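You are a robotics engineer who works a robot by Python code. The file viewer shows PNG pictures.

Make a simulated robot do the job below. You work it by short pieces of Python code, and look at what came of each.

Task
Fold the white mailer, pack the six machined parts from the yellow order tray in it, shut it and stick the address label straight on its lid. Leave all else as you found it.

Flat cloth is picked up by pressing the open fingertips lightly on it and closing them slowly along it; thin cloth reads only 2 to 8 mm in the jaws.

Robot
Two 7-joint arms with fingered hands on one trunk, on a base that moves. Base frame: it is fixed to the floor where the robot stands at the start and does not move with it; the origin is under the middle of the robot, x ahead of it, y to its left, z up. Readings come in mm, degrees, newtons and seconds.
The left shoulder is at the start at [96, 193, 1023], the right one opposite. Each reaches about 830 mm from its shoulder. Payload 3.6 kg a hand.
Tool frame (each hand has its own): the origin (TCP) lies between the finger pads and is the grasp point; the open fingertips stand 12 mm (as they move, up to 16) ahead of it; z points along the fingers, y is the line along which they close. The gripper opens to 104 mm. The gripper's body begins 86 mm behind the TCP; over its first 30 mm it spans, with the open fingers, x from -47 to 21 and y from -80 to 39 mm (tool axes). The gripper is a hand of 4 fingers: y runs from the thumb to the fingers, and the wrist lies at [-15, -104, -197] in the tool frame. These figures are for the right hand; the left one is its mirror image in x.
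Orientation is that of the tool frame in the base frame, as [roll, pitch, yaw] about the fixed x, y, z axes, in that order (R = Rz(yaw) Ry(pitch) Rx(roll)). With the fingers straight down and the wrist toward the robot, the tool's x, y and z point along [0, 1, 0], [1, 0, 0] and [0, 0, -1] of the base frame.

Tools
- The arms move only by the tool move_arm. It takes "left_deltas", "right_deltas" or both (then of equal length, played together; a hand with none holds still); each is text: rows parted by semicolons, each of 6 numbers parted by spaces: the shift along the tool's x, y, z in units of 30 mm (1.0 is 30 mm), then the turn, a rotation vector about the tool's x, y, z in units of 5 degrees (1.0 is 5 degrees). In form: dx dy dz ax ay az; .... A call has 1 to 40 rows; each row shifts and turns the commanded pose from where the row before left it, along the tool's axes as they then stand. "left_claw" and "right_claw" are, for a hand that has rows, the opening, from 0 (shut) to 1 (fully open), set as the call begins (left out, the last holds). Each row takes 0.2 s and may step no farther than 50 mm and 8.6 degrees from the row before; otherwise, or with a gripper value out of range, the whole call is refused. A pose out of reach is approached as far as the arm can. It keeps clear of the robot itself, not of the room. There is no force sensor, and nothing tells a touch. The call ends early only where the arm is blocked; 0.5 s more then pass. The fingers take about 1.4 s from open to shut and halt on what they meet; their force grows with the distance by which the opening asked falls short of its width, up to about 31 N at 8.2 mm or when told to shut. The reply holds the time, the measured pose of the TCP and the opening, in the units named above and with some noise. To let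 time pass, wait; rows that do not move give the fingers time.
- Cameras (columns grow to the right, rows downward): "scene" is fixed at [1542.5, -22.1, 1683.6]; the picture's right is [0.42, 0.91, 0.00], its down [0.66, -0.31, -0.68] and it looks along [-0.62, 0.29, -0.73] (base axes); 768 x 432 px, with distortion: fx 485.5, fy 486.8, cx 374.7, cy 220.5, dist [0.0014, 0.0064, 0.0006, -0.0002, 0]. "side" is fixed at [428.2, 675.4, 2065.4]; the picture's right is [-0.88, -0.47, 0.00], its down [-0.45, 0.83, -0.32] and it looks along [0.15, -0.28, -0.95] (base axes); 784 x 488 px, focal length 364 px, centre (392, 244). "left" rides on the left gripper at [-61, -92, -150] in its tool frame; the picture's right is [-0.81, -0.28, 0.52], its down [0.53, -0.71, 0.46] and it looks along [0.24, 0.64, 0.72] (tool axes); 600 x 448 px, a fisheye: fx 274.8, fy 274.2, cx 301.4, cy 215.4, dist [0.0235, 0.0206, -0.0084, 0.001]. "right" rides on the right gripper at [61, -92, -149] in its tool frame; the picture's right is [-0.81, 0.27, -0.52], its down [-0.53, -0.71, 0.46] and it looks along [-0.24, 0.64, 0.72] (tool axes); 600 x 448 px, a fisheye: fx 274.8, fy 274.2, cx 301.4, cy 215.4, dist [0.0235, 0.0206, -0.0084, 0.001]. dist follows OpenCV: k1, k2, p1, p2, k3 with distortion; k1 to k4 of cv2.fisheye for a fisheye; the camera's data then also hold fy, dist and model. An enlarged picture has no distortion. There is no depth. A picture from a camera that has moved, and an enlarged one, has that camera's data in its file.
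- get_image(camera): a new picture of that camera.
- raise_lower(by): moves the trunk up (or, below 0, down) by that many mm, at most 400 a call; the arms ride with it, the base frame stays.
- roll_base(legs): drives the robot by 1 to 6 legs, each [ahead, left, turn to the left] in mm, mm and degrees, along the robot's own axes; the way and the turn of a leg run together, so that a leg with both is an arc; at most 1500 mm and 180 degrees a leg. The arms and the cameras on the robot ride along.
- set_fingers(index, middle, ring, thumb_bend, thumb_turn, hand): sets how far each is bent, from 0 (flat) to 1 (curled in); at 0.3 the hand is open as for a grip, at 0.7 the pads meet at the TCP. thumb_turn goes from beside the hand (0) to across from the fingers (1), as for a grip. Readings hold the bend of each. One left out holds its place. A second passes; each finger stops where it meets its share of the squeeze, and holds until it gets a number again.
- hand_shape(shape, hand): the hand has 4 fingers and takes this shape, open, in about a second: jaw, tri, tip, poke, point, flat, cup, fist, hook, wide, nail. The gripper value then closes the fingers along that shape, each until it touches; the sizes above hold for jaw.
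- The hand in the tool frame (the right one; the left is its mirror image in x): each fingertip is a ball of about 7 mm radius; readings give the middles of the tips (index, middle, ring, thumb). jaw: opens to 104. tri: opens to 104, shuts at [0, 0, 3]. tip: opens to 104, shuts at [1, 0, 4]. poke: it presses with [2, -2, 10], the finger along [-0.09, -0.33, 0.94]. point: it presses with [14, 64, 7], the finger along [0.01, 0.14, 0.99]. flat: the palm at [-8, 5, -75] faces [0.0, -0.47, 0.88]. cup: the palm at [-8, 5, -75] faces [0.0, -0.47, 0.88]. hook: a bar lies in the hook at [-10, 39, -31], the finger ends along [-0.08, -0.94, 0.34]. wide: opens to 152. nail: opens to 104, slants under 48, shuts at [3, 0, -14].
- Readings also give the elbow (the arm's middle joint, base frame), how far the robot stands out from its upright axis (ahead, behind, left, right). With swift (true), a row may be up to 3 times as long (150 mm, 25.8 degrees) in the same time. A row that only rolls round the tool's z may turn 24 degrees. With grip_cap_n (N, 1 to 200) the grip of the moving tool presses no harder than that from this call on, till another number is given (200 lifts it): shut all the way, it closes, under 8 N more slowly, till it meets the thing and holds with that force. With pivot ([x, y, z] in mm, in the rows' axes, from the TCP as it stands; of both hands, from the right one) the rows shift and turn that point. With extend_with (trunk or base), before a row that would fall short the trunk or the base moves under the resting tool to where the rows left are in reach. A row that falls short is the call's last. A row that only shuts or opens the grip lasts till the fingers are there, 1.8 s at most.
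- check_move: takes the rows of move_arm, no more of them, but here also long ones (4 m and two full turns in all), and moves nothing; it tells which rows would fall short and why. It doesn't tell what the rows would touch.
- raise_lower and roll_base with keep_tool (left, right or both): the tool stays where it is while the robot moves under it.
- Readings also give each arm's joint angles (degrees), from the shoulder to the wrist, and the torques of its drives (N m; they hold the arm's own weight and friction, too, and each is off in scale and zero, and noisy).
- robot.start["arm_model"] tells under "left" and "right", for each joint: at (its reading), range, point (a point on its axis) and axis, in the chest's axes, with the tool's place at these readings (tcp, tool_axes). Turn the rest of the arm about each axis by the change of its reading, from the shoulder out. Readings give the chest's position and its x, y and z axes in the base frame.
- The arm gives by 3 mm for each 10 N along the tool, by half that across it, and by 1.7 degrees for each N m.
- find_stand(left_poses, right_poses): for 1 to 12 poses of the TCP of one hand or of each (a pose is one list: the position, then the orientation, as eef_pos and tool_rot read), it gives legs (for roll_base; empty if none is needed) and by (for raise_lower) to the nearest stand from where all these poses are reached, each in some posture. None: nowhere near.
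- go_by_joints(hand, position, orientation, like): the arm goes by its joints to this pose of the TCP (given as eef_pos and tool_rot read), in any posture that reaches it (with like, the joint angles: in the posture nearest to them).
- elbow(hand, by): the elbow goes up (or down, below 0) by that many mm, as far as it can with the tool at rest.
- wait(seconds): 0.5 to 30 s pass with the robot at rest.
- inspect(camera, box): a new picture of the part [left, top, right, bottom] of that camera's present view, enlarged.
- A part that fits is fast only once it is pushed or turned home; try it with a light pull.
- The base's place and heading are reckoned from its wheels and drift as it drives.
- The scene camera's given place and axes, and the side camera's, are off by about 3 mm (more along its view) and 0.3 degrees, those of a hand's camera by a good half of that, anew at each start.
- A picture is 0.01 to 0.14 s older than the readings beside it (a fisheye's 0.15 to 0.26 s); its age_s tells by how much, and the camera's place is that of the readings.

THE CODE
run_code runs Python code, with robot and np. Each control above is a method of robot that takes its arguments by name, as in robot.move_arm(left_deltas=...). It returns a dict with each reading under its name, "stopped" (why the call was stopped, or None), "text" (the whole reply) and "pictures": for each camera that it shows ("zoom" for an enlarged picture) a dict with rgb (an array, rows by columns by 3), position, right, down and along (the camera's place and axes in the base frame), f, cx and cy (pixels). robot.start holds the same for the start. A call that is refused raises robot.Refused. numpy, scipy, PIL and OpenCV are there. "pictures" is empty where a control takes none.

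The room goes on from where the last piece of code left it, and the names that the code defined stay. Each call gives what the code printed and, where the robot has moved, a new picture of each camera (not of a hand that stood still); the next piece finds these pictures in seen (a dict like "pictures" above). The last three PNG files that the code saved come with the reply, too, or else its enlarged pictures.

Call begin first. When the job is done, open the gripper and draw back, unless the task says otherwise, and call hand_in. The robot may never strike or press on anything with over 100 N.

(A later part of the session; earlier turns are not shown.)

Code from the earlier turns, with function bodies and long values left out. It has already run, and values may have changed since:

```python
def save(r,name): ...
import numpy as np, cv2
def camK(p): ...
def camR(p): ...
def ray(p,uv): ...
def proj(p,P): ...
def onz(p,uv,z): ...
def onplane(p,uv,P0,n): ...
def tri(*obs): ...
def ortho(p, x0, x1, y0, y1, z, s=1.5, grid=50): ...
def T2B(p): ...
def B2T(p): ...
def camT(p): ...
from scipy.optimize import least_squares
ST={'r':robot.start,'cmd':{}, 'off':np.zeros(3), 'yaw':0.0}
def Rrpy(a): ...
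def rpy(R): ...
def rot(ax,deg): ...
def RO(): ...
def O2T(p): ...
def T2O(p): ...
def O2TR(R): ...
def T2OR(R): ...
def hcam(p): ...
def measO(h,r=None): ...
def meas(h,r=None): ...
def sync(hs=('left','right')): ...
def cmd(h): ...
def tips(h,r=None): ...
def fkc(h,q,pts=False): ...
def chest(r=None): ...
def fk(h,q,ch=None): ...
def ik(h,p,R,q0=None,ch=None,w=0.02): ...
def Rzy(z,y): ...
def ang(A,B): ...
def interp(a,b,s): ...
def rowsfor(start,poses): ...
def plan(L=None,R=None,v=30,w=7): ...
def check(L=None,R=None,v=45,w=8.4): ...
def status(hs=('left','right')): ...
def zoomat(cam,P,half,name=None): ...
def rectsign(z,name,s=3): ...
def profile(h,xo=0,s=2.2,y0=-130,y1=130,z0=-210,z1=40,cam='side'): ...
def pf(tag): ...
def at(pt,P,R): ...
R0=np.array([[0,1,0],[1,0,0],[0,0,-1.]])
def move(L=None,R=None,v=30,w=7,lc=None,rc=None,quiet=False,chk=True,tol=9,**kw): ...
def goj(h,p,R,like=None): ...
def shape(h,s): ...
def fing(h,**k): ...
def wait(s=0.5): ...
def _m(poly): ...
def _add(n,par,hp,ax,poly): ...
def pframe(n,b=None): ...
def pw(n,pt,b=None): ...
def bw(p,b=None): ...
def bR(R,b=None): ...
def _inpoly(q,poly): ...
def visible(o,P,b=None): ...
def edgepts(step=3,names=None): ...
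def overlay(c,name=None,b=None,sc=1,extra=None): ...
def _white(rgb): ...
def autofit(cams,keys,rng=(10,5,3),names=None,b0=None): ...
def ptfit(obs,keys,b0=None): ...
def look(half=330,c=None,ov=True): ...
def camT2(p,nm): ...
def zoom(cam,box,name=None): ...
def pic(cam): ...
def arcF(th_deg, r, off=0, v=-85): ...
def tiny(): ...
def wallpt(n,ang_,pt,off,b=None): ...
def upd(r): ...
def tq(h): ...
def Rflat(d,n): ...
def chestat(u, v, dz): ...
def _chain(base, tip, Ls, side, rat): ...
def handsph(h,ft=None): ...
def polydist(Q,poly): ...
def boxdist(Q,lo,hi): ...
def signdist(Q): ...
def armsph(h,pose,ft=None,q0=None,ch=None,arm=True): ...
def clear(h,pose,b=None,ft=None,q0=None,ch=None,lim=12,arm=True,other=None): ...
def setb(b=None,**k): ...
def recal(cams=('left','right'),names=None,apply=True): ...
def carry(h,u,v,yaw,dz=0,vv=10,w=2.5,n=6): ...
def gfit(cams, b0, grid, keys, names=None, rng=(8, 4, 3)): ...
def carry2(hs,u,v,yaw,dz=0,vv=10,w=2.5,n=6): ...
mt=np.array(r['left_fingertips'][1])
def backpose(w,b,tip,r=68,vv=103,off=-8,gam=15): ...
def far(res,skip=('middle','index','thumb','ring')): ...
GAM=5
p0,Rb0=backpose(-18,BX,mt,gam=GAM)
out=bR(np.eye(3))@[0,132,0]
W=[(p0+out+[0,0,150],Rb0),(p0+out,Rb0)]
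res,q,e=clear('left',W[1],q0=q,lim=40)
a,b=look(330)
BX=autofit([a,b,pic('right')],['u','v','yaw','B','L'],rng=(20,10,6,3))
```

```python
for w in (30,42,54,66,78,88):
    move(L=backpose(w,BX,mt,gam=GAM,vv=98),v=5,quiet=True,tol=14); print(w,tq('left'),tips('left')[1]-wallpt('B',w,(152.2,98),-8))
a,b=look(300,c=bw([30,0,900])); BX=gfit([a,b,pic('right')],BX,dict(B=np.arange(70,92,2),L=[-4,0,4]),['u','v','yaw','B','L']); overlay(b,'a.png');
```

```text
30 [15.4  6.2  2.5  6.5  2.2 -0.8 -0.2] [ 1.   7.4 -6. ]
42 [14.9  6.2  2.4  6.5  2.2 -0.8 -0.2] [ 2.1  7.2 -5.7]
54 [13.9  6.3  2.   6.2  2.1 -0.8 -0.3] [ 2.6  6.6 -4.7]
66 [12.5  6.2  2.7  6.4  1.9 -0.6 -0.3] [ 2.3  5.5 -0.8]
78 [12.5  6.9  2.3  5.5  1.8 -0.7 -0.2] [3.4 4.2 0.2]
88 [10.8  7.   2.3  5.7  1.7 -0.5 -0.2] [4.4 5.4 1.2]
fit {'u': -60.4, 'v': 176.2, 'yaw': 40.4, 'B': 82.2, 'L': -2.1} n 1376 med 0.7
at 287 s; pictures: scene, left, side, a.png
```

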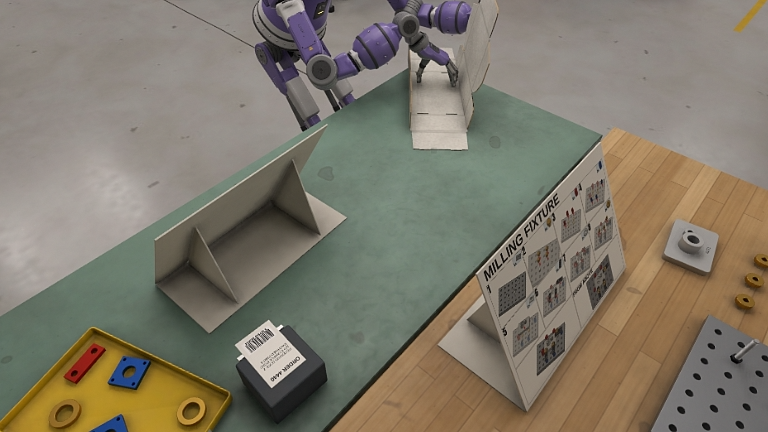

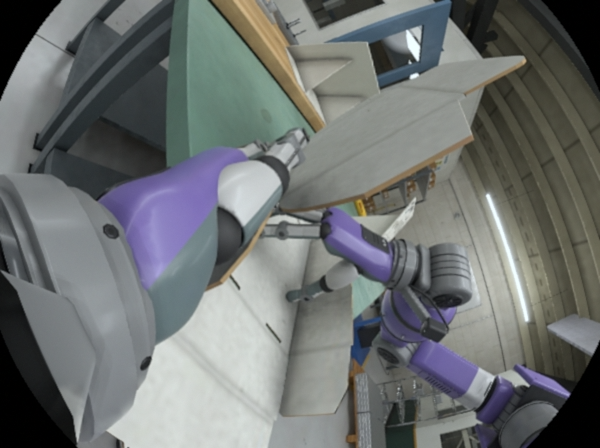

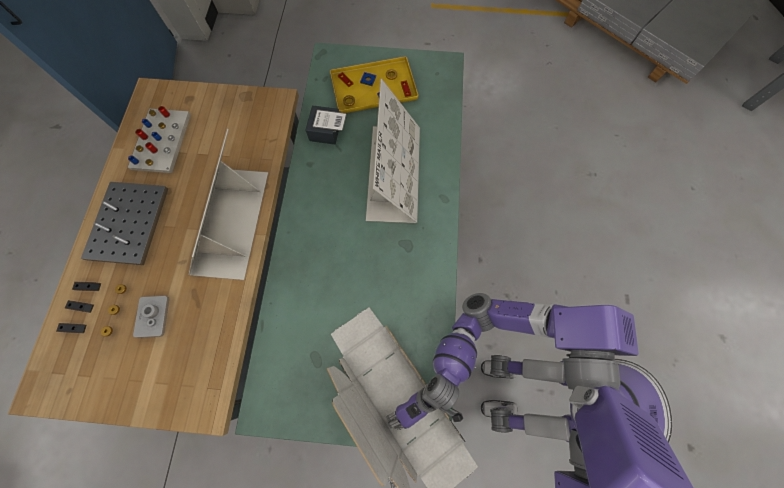

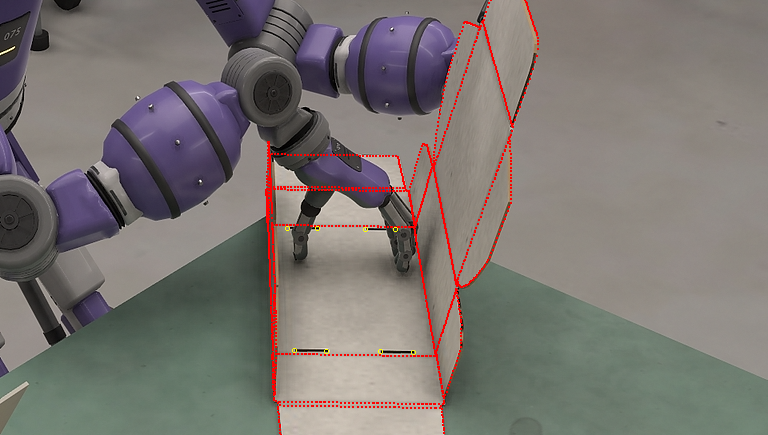

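```python
move(L=[backpose(w,BX,mt,gam=GAM,vv=98) for w in (75,62,50,42,36)],v=6,tol=14)
a,b=look(300,c=bw([60,0,880])); BX=gfit([a,b,pic('right')],BX,dict(B=np.arange(30,60,2),L=[-4,0,4]),['u','v','yaw','B','L','F'])
mid=np.array([-10.8,55.8,4.2]); Rh2=bR(rot('y',-2)@R0)
hp=at(mid,bw([-46,55,810]),Rh2)
print(clear('right',hp,b=setb(B=135,L=2),lim=25))
move(R=[(bw([1,55,900]),bR(R0)),(hp[0]+[0,0,88],Rh2),(hp[0]+[0,0,10],Rh2)],v=20)
move(R=(hp[0]+[0,0,-9],Rh2),v=4,tol=14); print(tips('right'),tq('right'))
a,b=look(300,c=bw([60,0,880])); BX=autofit([a,b,pic('right')],['u','v','yaw','B','L','F'],rng=(6,3))
zoomat('scene',bw([-60,55,860]),110,'a.png');
```

```text
left t=293 p [-70.4 388.5 878.9] err [0.8 1.8 0.4] 0.3deg w 39.3 q [52, 24, 9, 55, 123, -91, 38] elb [-393.  469.  861.]
fit {'u': -60.7, 'v': 175.8, 'yaw': 40.4, 'B': 48.3, 'L': -0.2, 'F': 88.8} n 1393 med 0.9
({'index-base': 16, 'indextip-base': 1, 'middle-base': 16, 'middletip-base': 0, 'ring-base': 19, 'ringtip-base': 3, 'palm-F': 7, 'index-F': 10, 'middle-F': 18, 'ring-F': 13, 'wrist-K': 20, 'index-table': 18, 'indextip-table': 3, 'middle-table': 18, 'middletip-table': 2, 'ring-table': 21, 'ringtip-table': 5, 'thumb-table': 21, 'thumbtip-table': 1}, array([ 64.2,  28.5, -53.8, 130.2,  28.6, -85. ,  30.3]), 0.004378093017317894)
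right t=298 p [-182.9  160.3  820.1] err [-1.9  0.4 -2.1] 0.5deg w 99.2 q [65, 28, -53, 131, 29, -88, 31] elb [-342. -165.  884.]
right t=300 p [-182.9  160.9  811. ] err [-1.9  1.1  7.7] 1.1deg w 93.7 q [63, 28, -54, 131, 27, -85, 30] elb [-348. -174.  881.]
[[-144.   201.6  810.3]
 [-133.3  188.6  811.3]
 [-120.9  176.5  813.4]
 [-227.3  122.8  805.9]] [ 6.4  3.7  0.6 -0.8  0.3 -0.9  0. ]
fit {'u': -61.3, 'v': 176.4, 'yaw': 40.4, 'B': 48.2, 'L': -0.3, 'F': 88.6} n 1240 med 0.7
at 300 s; pictures: scene, right, left, side, a.png
```

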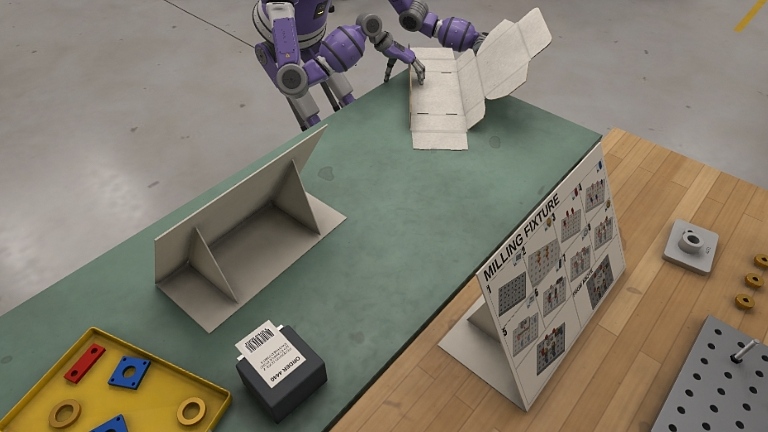

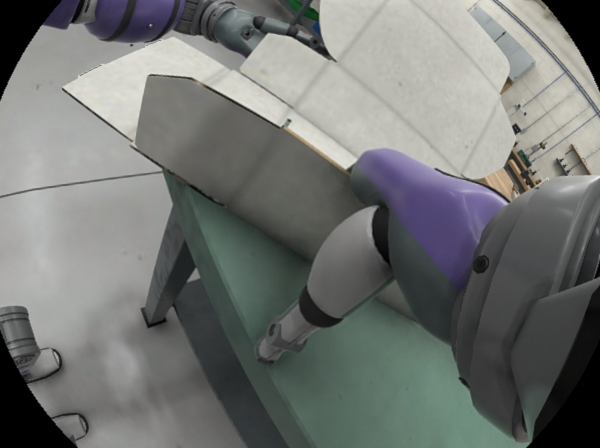

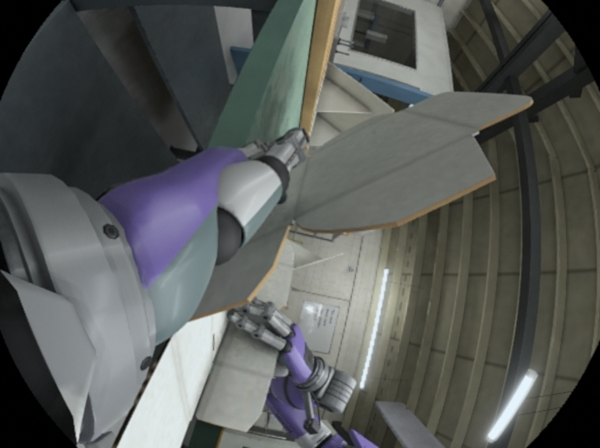

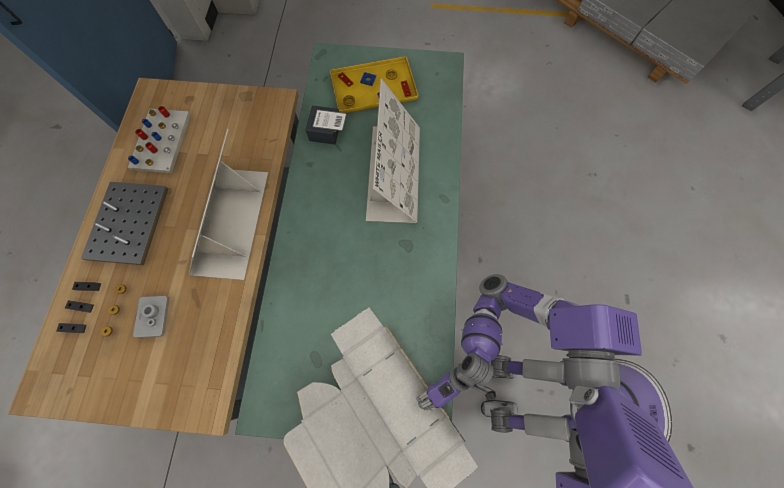

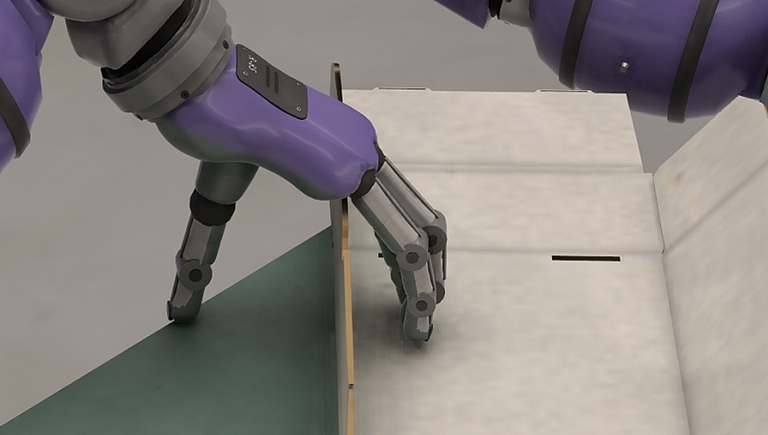

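```python
move(R=(hp[0]+[0,0,4],Rh2),v=6,quiet=True)
fing('right',thumb_bend=0.0); wait(0.6)
Rh2=bR(rot('y',2)@R0)
move(R=at(mid,bw([-46,55,812]),Rh2),v=4); print(tips('right'),tq('right'))
move(R=at(mid,bw([-46,55,799]),Rh2),v=4,tol=14); print(tips('right'),tq('right'))
for w in (50,65,80,95,108,120):
    move(L=backpose(w,BX,mt,gam=GAM,vv=96),v=6,quiet=True,tol=14); print(w,tq('left'),tips('left')[1]-wallpt('B',w,(152.2,96),-8))
a,b=look(260,c=bw([0,0,900])); BX=gfit([a,b,pic('right')],BX,dict(B=np.arange(106,124,2),L=[-2,2]),['u','v','yaw','B','L']); overlay(b,'a.png');
```

```text
right t=303 p [-183.5  161.   817.2] err [-2.2  0.3 -0.9] 0.5deg w 119.9 q [67, 26, -54, 129, 32, -91, 31] elb [-332. -162.  888.]
[[-144.7  201.4  811.7]
 [-133.1  189.1  811. ]
 [-121.5  176.4  814.7]
 [-242.4  109.3  828.4]] [12.2  0.3  5.5  2.4 -0.3  0.6  0.1]
right t=305 p [-180.7  161.6  813.8] err [0.6 0.9 8.7] 2.3deg w 119.9 q [66, 27, -54, 129, 29, -88, 31] elb [-338. -163.  888.]
[[-141.7  202.2  810.3]
 [-131.6  189.5  810.9]
 [-118.6  177.1  813.4]
 [-239.8  109.7  822.1]] [ 4.7  4.5 -0.1 -1.   0.7 -1.1  0.1]
50 [11.7  6.4  2.8  4.9  0.9 -0.1 -0.2] [-1.1  2.9  8.7]
65 [11.5  7.2  2.1  5.3  1.1 -0.4 -0.2] [-1.2  2.8  7.1]
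80 [11.2  6.2  2.7  5.3  1.3 -0.3 -0.2] [-2.   1.4  6.8]
95 [11.4  7.1  2.8  5.   1.4 -0.3 -0.2] [-1.9  1.1  7.3]
108 [10.5  6.6  2.6  5.1  1.2 -0.4 -0.2] [-1.1  2.1  7.5]
120 [ 9.2  7.   2.8  4.8  1.1 -0.2 -0.1] [0.5 0.3 6.6]
fit {'u': -61.3, 'v': 177.7, 'yaw': 40.3, 'B': 104.8, 'L': 0.5} n 1307 med 0.7
at 311 s; pictures: scene, right, left, side, a.png
```

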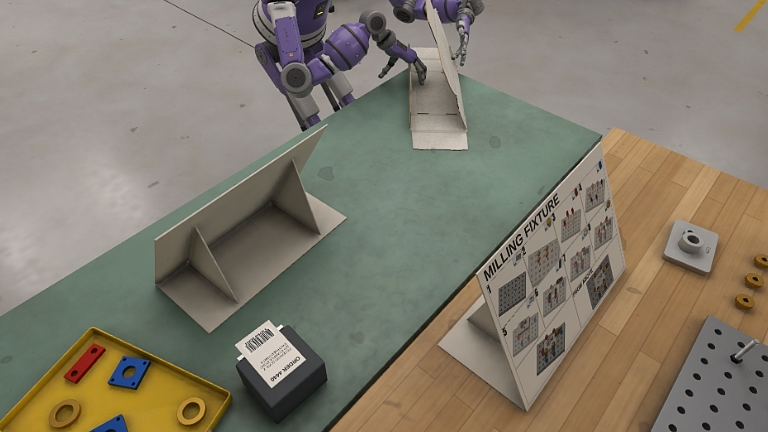

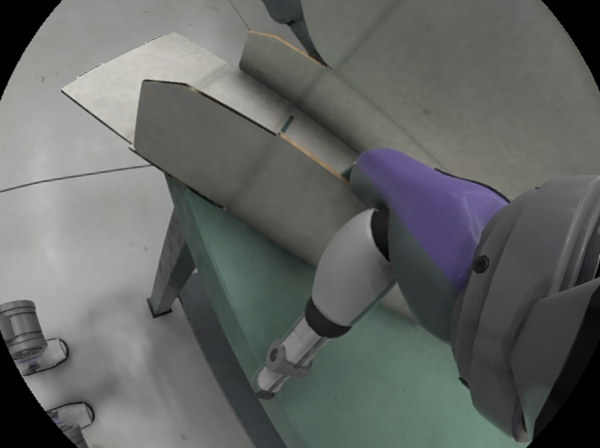

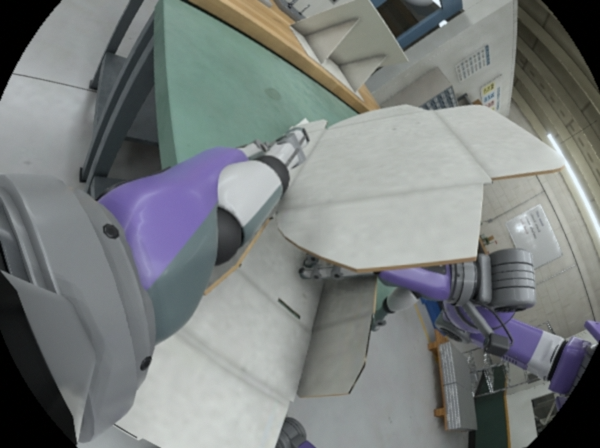

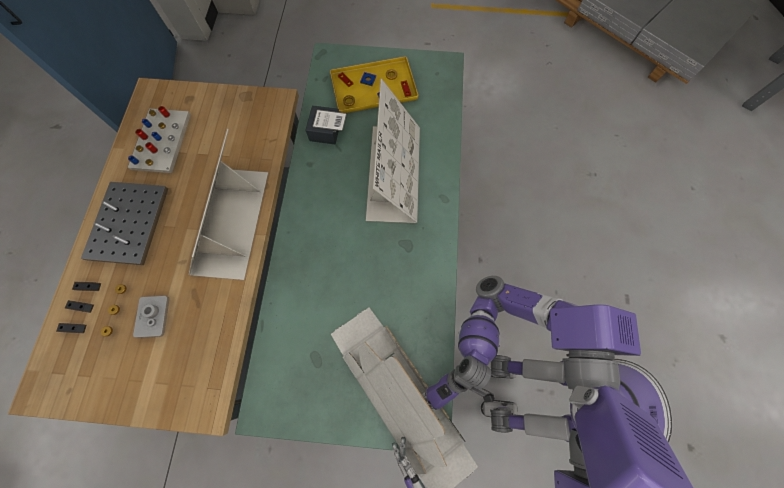

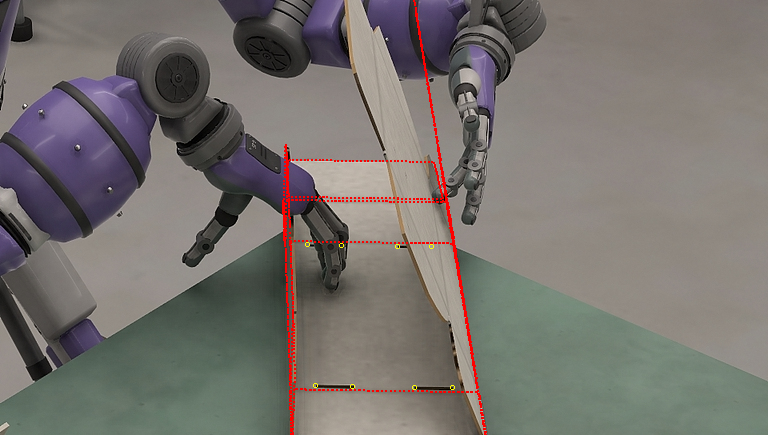

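```python
print(ST['r']['left_fingertips'],ST['r']['left_bend'],mt); status()
cams=[a,b,pic('right'),pic('left')]
BX=gfit(cams,BX,dict(B=np.arange(112,134,2),L=[-2,2,6]),['B','L'],names=['L','K','Dl','Dr','Br','Bl']); overlay(b,'a.png'); overlay(cams[3],'b.png');
```

```text
[[-12.2, 95.7, -23.4], [4.5, 80.6, 0.6], [33.2, 96.5, -24.1], [-40.8, 56.6, -47.8]] [0.0, 0.17, 0.0, 0.34, 0.06] [10.9 82.5 -1. ]
left t=311 p [-152.6  312.3  894.6] err [1.8 2.6 0.1] 0.4deg w 39.3 q [39, 32, 8, 102, 101, -83, 28] elb [-455.  509.  861.]
right t=311 p [-180.7  161.8  813.6] err [0.6 1.2 8.5] 2.4deg w 119.9 q [66, 27, -54, 129, 29, -88, 31] elb [-338. -165.  886.]
fit {'B': 114.3, 'L': 1.2} n 465 med 1.5
at 311 s; pictures: a.png, b.png
```

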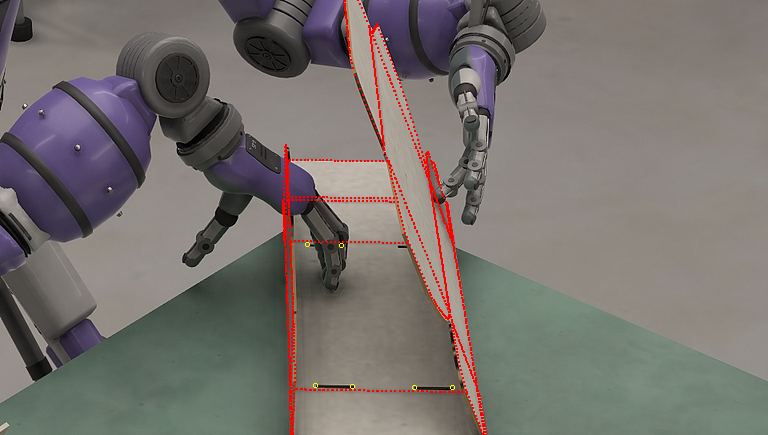

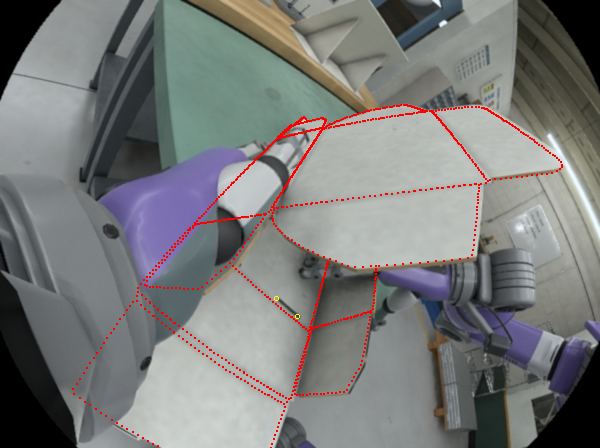

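```python
def fitB(g):
    global BX
    a,b=look(260,c=bw([0,0,900])); cams=[a,b,pic('right'),pic('left')]
    BX=gfit(cams,BX,dict(B=g+np.arange(-8,9,2),L=[-2,2]),['B','L'],names=['L','K','Dl','Dr','Br','Bl']); return cams
move(L=[backpose(w,BX,mt,gam=GAM,vv=96) for w in (127,134)],v=5,tol=14)
cams=fitB(128); print(ST['r']['left_fingertips'][1])
overlay(cams[1],'a.png');
```

```text
left t=313 p [-164.5  300.4  887.9] err [2.6 4.8 2.3] 0.6deg w 39.3 q [36, 34, 7, 111, 93, -79, 32] elb [-472.  517.  863.]
fit {'B': 125.6, 'L': 1.4} n 500 med 1.0
[3.2, 81.2, 1.5]
at 313 s; pictures: scene, left, side, a.png
```

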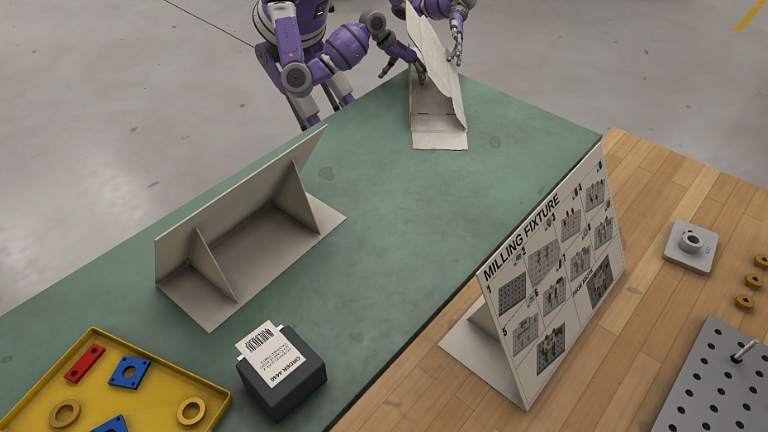

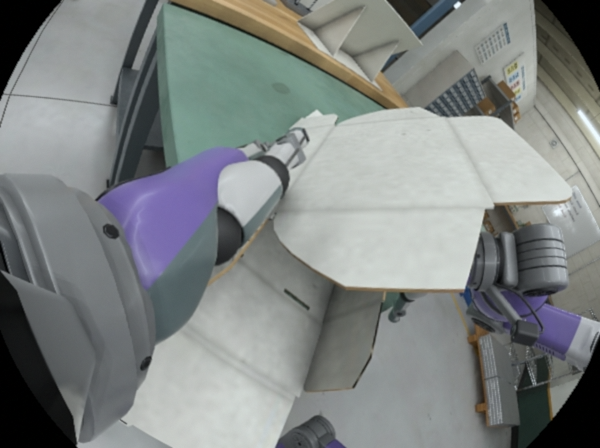

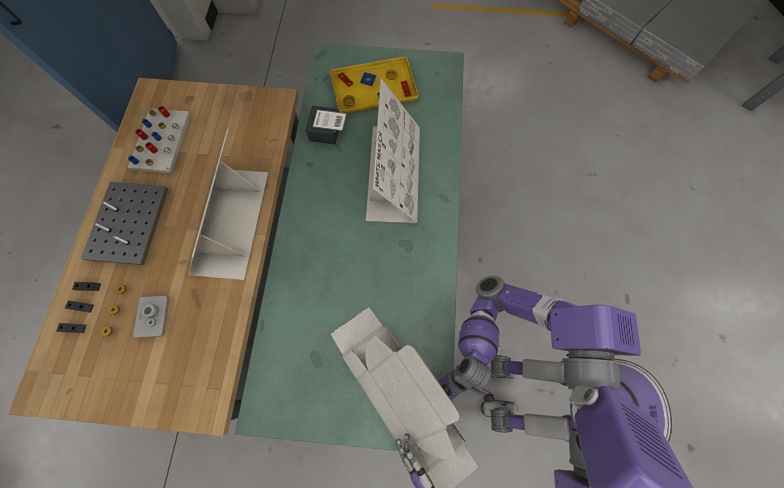

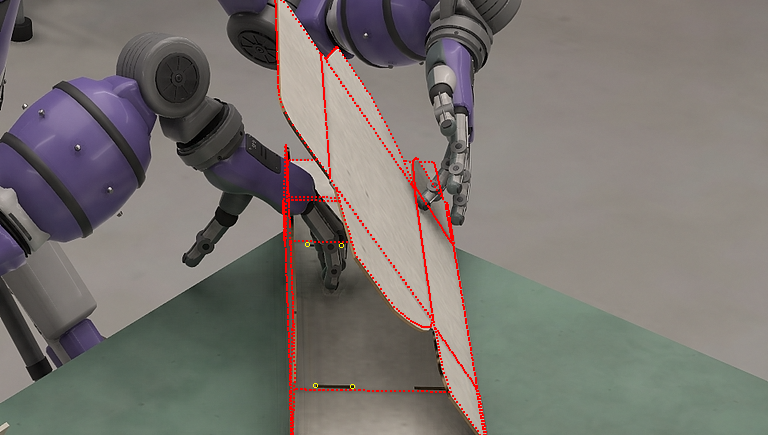

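```python
move(L=[backpose(142,BX,mt,gam=GAM,vv=96,r=65)],v=4,tol=14)
cams=fitB(133); overlay(cams[1],'a.png')
move(L=[backpose(w,BX,mt,gam=GAM,vv=96,r=65) for w in (130,115,100,88,76,66)],v=6,tol=14)
wait(1)
cams=fitB(87); overlay(cams[1],'b.png');
```

```text
left t=314 p [-170.9  292.7  878.2] err [1.1 4.7 1.6] 0.4deg w 39.3 q [34, 34, 6, 116, 88, -77, 33] elb [-481.  521.  862.]
fit {'B': 135.7, 'L': -2.1} n 514 med 0.9
left t=318 p [-99.7 364.8 895.5] err [0.2 2.7 1.5] 0.4deg w 39.3 q [48, 26, 9, 70, 118, -90, 30] elb [-409.  483.  861.]
fit {'B': 88.7, 'L': 5.9} n 610 med 1.3
at 319 s; pictures: scene, left, side, a.png, b.png
```

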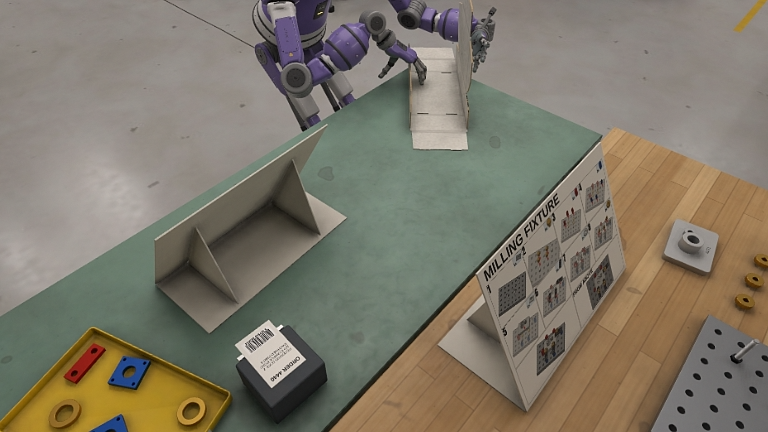

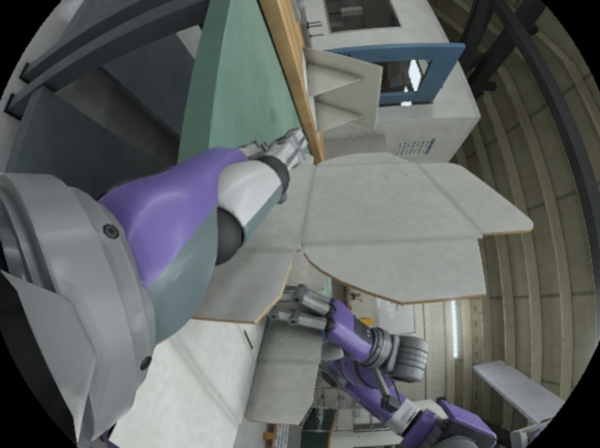

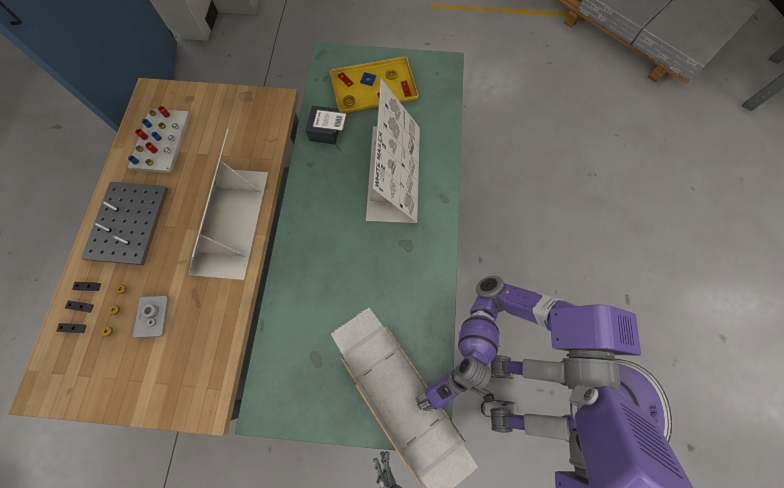

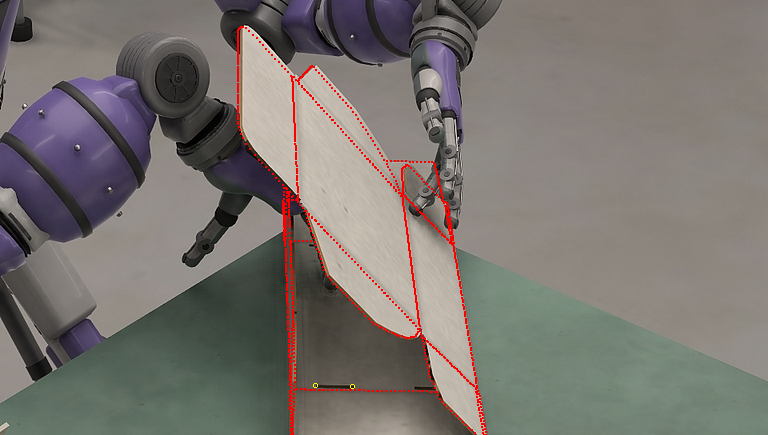

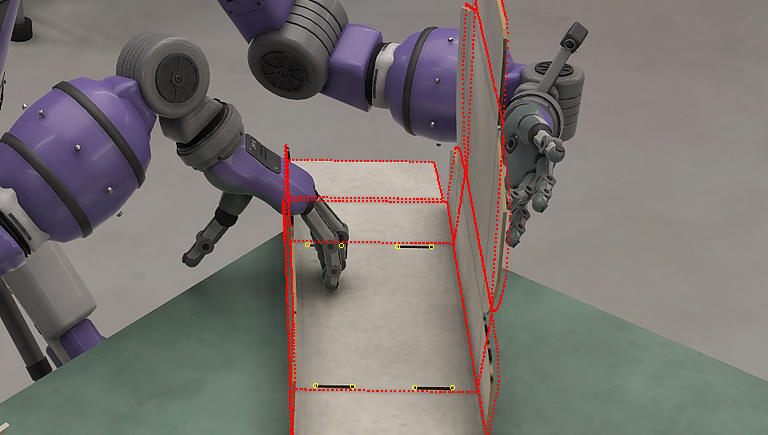

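```python
p,R=cmd('left'); out=bR(np.eye(3))@[0,1,0]
move(L=[(p+out*150+[0,0,20],R),(p+out*170+[0,0,80],R)],R=at(mid,bw([-46,55,900]),Rh2),v=25)
r=upd(robot.raise_lower(by=100,keep_tool='both')); status()
shape('right','jaw')
move(R=(bw([-4,-15,905]),bR(R0)),rc=0.88); wait(.5)
a,b=look(200,c=bw([0,0,880])); cams=[a,b,pic('right'),pic('left')]
BX=gfit(cams,BX,dict(B=np.arange(88,97,2),L=[-2,0,2]),['B','L','F','u','v','yaw'])
overlay(a,'a.png'); overlay(b,'b.png');
```

```text
left t=322 p [-209.9  495.   974.1] err [0.  3.4 0.1] 0.2deg w 39.3 q [32, 41, 29, 80, 134, -100, 40] elb [-493.  557.  895.]
right t=322 p [-183.4  162.9  905.7] err [-2.1  0.9 -0.4] 0.4deg w 120.1 q [79, 22, -49, 132, 43, -104, 36] elb [-284. -137.  931.]
left t=324 p [-210.   495.5  973.3] err [-0.1  3.8 -0.7] 0.3deg w 39.3 q [33, 37, 20, 58, 125, -108, 22] elb [-476.  540.  981.]
right t=324 p [-182.3  164.   903.5] err [-1.1  2.  -2.6] 0.4deg w 120.1 q [63, 28, -57, 124, 33, -85, 32] elb [-341. -166.  998.]
right t=326 p [-55.9 164.  904.5] err [-1.3  0.4 -0.5] 0.2deg w 89.6 q [71, 21, -54, 96, 42, -72, 16] elb [-302. -135. 1032.]
fit {'B': 89.6, 'L': 5.1, 'F': 87.3, 'u': -59.1, 'v': 177.4, 'yaw': 40.1} n 1577 med 1.1
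at 327 s; pictures: scene, right, left, side, a.png, b.png
```

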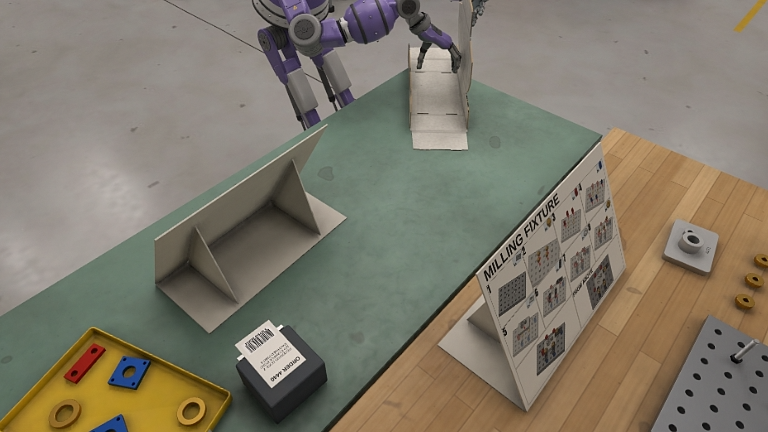

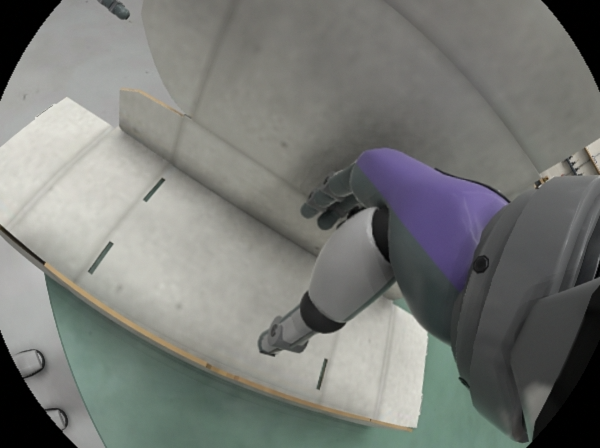

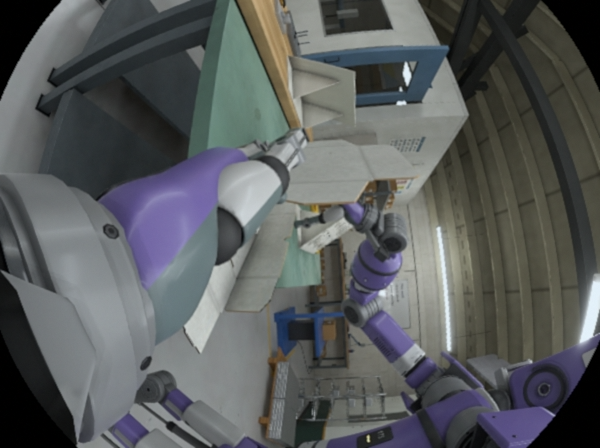

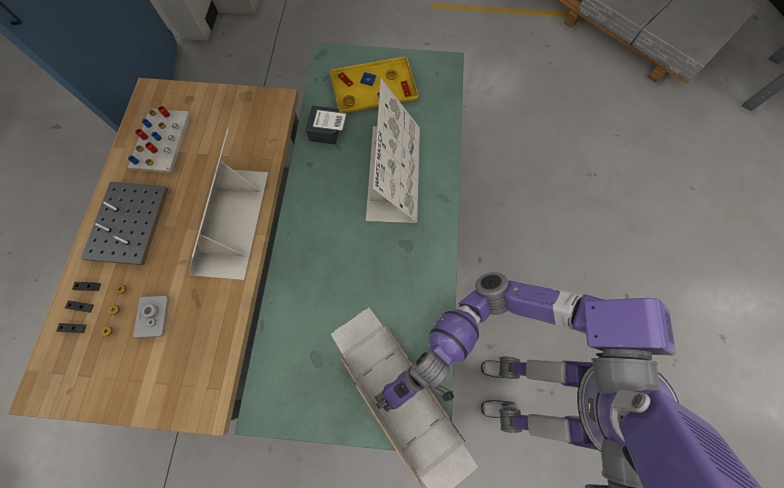

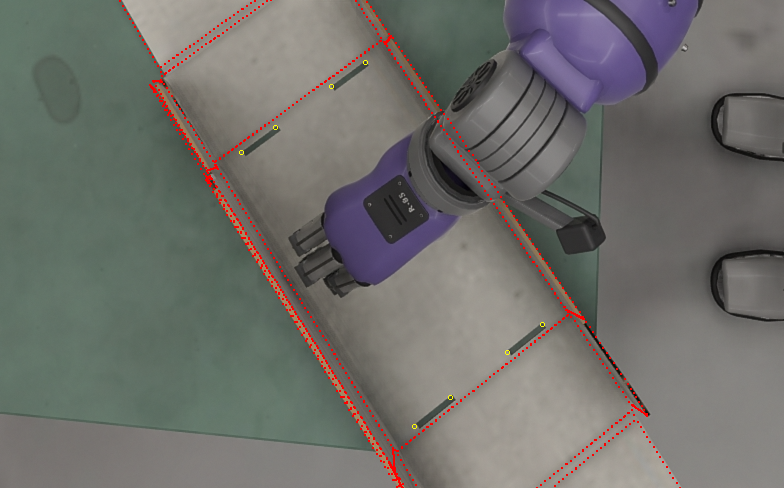

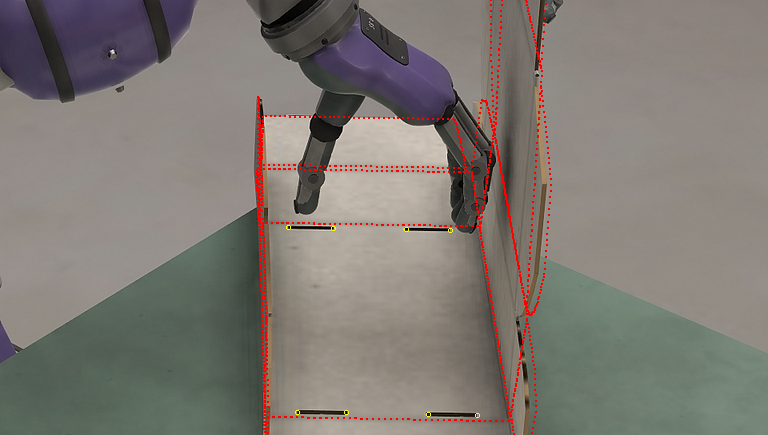

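```python
za=zoomat('side',bw([0,-160,870]),100,'a.png'); zb=zoomat('scene',bw([0,-165,870]),85,'b.png')
def tanfit(cams,items,keys,b0=None,rg=9):
    # items: (panel, p0, p1) cut edges; centre of the tan/dark band across the edge
    b=dict(b0 or BX); obs=[]
    for c in cams:
        f=c['rgb'].astype(np.float32); T=np.clip((f[...,0]-f[...,2])/(f[...,0]+10)-0.24,0,None)
        for n,p0,p1 in items:
            A=np.array(p0+(-1,),float)+np.outer(np.linspace(0.08,0.92,14),np.array(p1+(0,))-np.array(p0+(0,))); P=pw(n,A,b); uv=proj(c,P)
            t=uv[-1]-uv[0]; L=np.linalg.norm(t)
            if L<8: continue
            t/=L; nn=np.array([-t[1],t[0]]); ppm=c['f']/np.linalg.norm(P[7]-c['position']); ss=np.linspace(-1,1,61)*rg*ppm
            X=(uv[:,0:1]+nn[0]*ss).astype(np.float32); Y=(uv[:,1:2]+nn[1]*ss).astype(np.float32); g=cv2.remap(T,X,Y,cv2.INTER_LINEAR)
            ok=(g.max(1)>0.04)&(g[:,0]<0.02)&(g[:,-1]<0.02)
            if ok.sum()>2:
                s=(g*ss).sum(1)/np.maximum(g.sum(1),1e-6); obs.append((c,n,A[ok],(uv+np.outer(s,nn))[ok],nn,ppm)); print('  ',n,ok.sum(),'off %.1f'%np.median(s[ok]/ppm),end=';')
    x0=np.array([b[k] for k in keys])
    def f(x):
        bb=dict(b); bb.update(zip(keys,x)); return np.concatenate([(proj(c,pw(n,A,bb))-uv)@nn/ppm for c,n,A,uv,nn,ppm in obs]+[0.03*(x-x0)])
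    s=least_squares(f,x0,loss='cauchy',f_scale=1.5); b.update(zip(keys,[float(x) for x in s.x])); print('\ntan',{k:round(b[k],1) for k in keys},'med %.1f'%np.median(abs(f(s.x)))); return b
BX=autofit([a,b,za,zb],['u','v','yaw'],rng=(5,3),names=['Sl','Sr','Il','Ir','base'])
IT=[('F',(-164.8,15),(-164.8,120)),('F',(-164.8,-15),(-164.8,-120)),('K',(403.6,-90),(403.6,90)),('Br',(162.3,-124),(158.7,-179)),('Bl',(162.3,124),(158.7,179)),('Fr',(-162.3,-124),(-158.7,-179)),('Dr',(322,-116),(297,-188.6)),('Dr',(297,-188.6),(236.5,-188.6)),('Br',(90,-204.5),(147,-204.5))]
BX=tanfit([a,b,za,zb],IT,['F','B','L'])
```

```text
fit {'u': -60.8, 'v': 177.6, 'yaw': 40.1} n 270 med 0.7
   F 14 off 4.5;   F 8 off -4.7;   K 14 off -1.8;   Br 14 off 1.2;   Fr 10 off -4.2;   Dr 11 off 3.8;   Br 6 off -4.2;   F 14 off 4.5;   F 14 off -4.7;   Br 14 off 6.8;   Bl 12 off -7.3;   Fr 14 off -4.0;   Dr 14 off 3.9;   Dr 14 off 4.7;   Br 5 off -4.8;   F 8 off -4.7;   Br 14 off 1.3;   Fr 14 off -3.9;   Dr 10 off 3.8;   Br 8 off -3.8;   F 12 off -4.8;   Br 14 off 6.7;   Fr 14 off -4.1;   Dr 5 off 4.9;   Br 14 off -3.4;
tan {'F': 90.3, 'B': 94.4, 'L': -0.8} med 0.2
at 327 s; pictures: a.png, b.png
```

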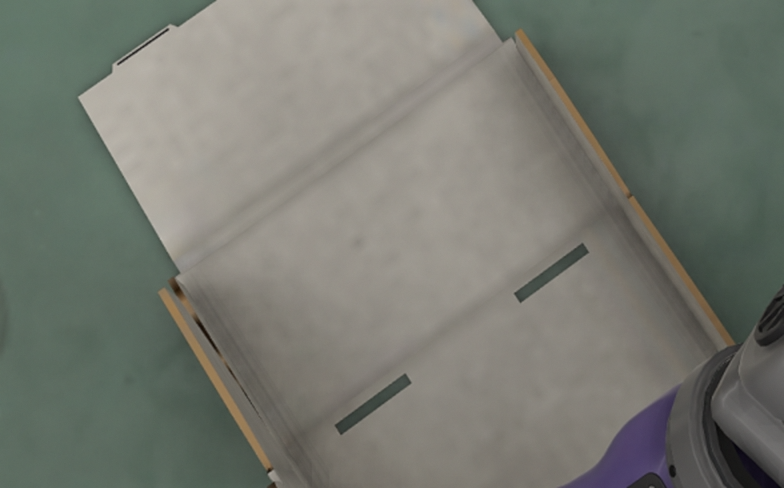

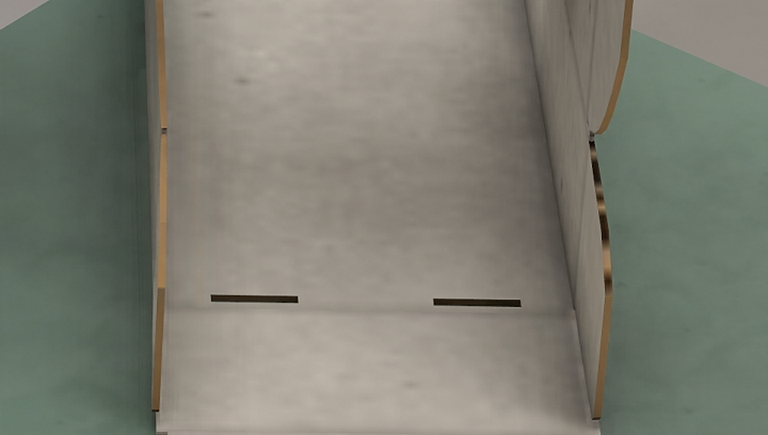

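```python
move(R=(bw([-6,-15,822]),bR(R0)),v=20,quiet=True)
move(R=(bw([-6,-15,808]),bR(R0)),v=4); print(tips('right')[:,2])
shape('left','point'); fing('left',index=0.02); r=wait(1.2); print(r['left_fingertips'])
itl=np.array(r['left_fingertips'][0])
def Rpt(yaw,pitch,side=1,roll=0):
    # finger pointing inward (toward -v for side=1), yaw>0 turns it toward +u
    d=np.array([np.sin(np.radians(yaw))*np.cos(np.radians(pitch)),-side*np.cos(np.radians(yaw))*np.cos(np.radians(pitch)),-np.sin(np.radians(pitch))])
    n=np.array([0,0,-1.]); n=n-d*(n@d); return Rflat(d,rot(d,roll)@n)
def earpose(n,e,tip,b=None,h=26,r=64,pitch=35,yaw=None):
    b=b or BX; sg=1 if n[1]=='l' else -1; fb=-1 if n[0]=='F' else 1
    if yaw is None: yaw=np.interp(e,[0,90,140],[8,10,10]) if fb<0 else np.interp(e,[0,45,90,140],[-8,0,12,22])
    return at(tip,wallpt(n,e,(fb*(84.2+h),sg*(123.6+r)),-9,b),bR(Rpt(yaw,pitch,sg),b))
oth=armsph('right',cmd('right')); q=[30,40,0,120,30,-60,20]
for n in ('Bl','Fl'):
    for e in (-12,0,30,60,90,115,140):
        res,q,er=clear('left',earpose(n,e,itl),b=setb(**{n:max(e,0)}),q0=q,lim=15,other=oth); print(n,e,q.round(),round(er),{k:v for k,v in res.items() if not(k.startswith('indextip-'+n))})
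tiny()
```

```text
right t=330 p [-55.9 164.  812.9] err [-0.1  1.8  4.9] 0.9deg w 88.3 q [64, 20, -56, 87, 36, -59, 12] elb [-329. -128. 1000.]
[809.5 810.6 814.1 808.7]
[[-11.9, 94.4, -22.0], [10.1, -7.2, -56.7], [24.0, -8.8, -62.3], [-18.1, 30.3, -28.1]]
Bl -12 [ 32.  36.   5.  82.  77. -78. -70.] 0 {}
Bl 0 [ 29.  36.   6.  86.  77. -77. -69.] 0 {'index-Bl': 4}
Bl 30 [ 19.  33.   9.  98.  72. -73. -60.] 0 {'index-Bl': 7, 'thumb-Il': 9, 'thumbtip-Il': 12}
Bl 60 [ 13.  27.  10. 109.  62. -69. -49.] 0 {'index-Bl': 8, 'thumb-Il': 7, 'thumbtip-Il': 10}
Bl 90 [ 11.  19.   7. 116.  48. -67. -38.] 0 {'indextip-base': 15, 'index-Bl': 9, 'indextip-Sl': 14, 'thumb-Sl': 8, 'thumbtip-Sl': 9, 'thumb-Tl': 6, 'thumbtip-Tl': 10, 'thumb-Il': 6, 'thumbtip-Il': 12, 'thumb-table': 11, 'thumbtip-table': 11}
Bl 115 [ 13.  14.   4. 117.  38. -67. -32.] 0 {'indextip-base': 14, 'index-Bl': 8, 'thumb-Sl': 6, 'thumbtip-Sl': 9, 'thumb-table': 8, 'thumbtip-table': 11}
Bl 140 [ 16.   9.   2. 115.  30. -67. -27.] 0 {'thumbtip-base': 15, 'index-Bl': 7, 'thumb-Sl': 7, 'thumbtip-Sl': 10, 'thumb-table': 9, 'thumbtip-table': 12}
Fl -12 [-14.  17.   9. 134.  48. -62. -42.] 0 {'index-Fl': 15}
Fl 0 [-12.  18.  10. 132.  50. -62. -43.] 0 {'index-Fl': 2}
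Fl 30 [ -7.  20.  11. 128.  52. -64. -42.] 0 {'index-Fl': 5, 'thumb-Il': 11, 'thumbtip-Il': 14}
Fl 60 [ -0.  21.   9. 124.  51. -66. -40.] 0 {'index-Fl': 8, 'thumb-Il': 11, 'thumbtip-Il': 14}
Fl 90 [  6.  19.   6. 121.  47. -67. -37.] 0 {'index-Fl': 9, 'thumb-Sl': 12, 'thumbtip-Sl': 14, 'thumb-Tl': 11, 'thumbtip-Tl': 14, 'thumb-Il': 11, 'thumb-table': 13}
Fl 115 [ 10.  16.   2. 120.  42. -68. -35.] 0 {'index-Fl': 8, 'thumb-Sl': 11, 'thumbtip-Sl': 14, 'thumb-table': 13}
Fl 140 [ 12.  13.  -2. 120.  37. -68. -33.] 0 {'index-Fl': 5, 'thumb-Sl': 11, 'thumbtip-Sl': 14, 'thumb-table': 13}
at 333 s; pictures: scene, right, left, side, t.png
```

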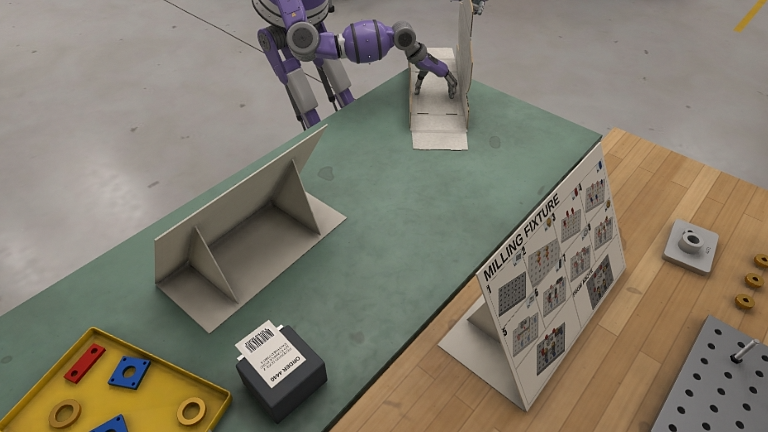

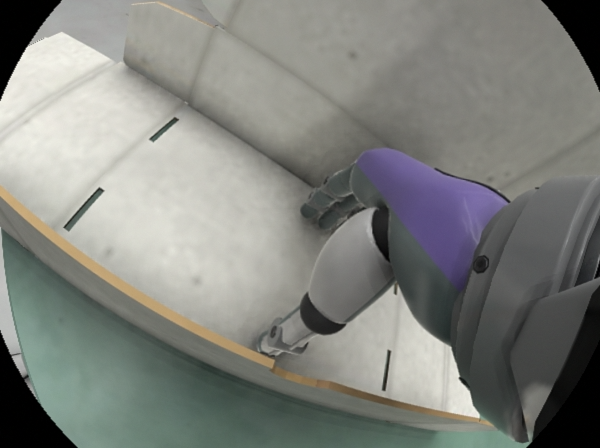

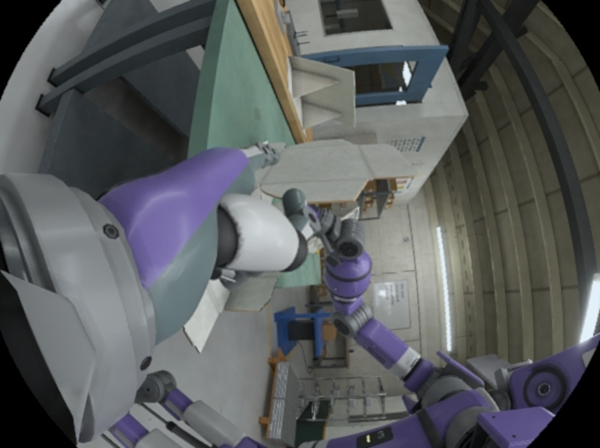

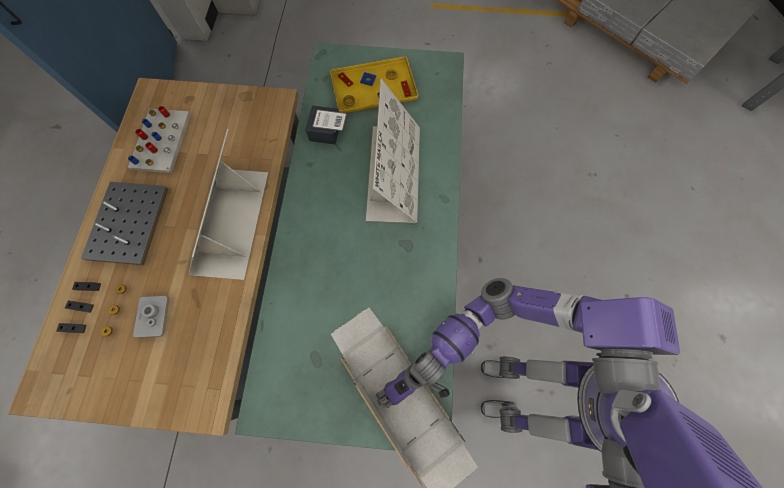

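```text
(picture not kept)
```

```python
def fitwalls(keys=('F','B','L')):
    global BX
    a=zoomat('side',bw([0,0,880]),200); b=zoomat('scene',bw([0,-100,870]),130)
    import io,contextlib
    with contextlib.redirect_stdout(io.StringIO()):
        BX=tanfit([a,b],IT,list(keys),rg=14); BX=tanfit([a,b],IT,list(keys),rg=7)
    print({k:round(BX[k],1) for k in keys}); return a,b
Rq=bR(Rpt(30,30))
W=[at(itl,bw([40,290,900]),Rq),at(itl,bw([40,160,868]),Rq),at(itl,wallpt('B',104,(150,105),8),Rq)]
q=ST['r']['left_joint angles']
for s in (.33,.66): print(clear('left',interp(cmd('left'),W[0],s),q0=q,lim=15,other=oth)[0])
for w_ in W: print(clear('left',w_,q0=q,lim=15,other=oth)[0])
move(L=W,v=25)
move(L=[at(itl,wallpt('B',w,(150,105),8),Rq) for w in (94,84)],v=3)
BX['B']=85; a,b=fitwalls()
move(L=[at(itl,wallpt('B',w,(150,105),8),Rq) for w in (94,106)],v=4)
BX['B']=91; a,b=fitwalls(); overlay(b,'a.png');
```

```text
{}
{}
{}
{}
{'index-B': 12, 'indextip-B': 10, 'index-L': 12, 'indextip-L': 13, 'index-Bl': 14, 'ring-Bl': 13, 'index-Dl': 12}
left t=339 p [-159.5  341.9  821.9] err [-0.4  3.6 -0.3] 0.3deg w 48.7 q [12, 13, 4, 122, 29, -63, -18] elb [-571.  410.  916.]
left t=341 p [-140.9  356.4  825.8] err [ 0.9  3.6 -0.4] 0.3deg w 50.1 q [16, 15, 5, 119, 31, -63, -19] elb [-551.  423.  916.]
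{'F': 90.4, 'B': 80.1, 'L': -0.8}
left t=343 p [-160.7  340.6  820.6] err [ 0.   3.7 -0.8] 0.3deg w 48.9 q [12, 13, 4, 122, 29, -62, -18] elb [-573.  410.  915.]
{'F': 90.4, 'B': 80.2, 'L': 16.6}
at 343 s; pictures: scene, left, side, a.png
```

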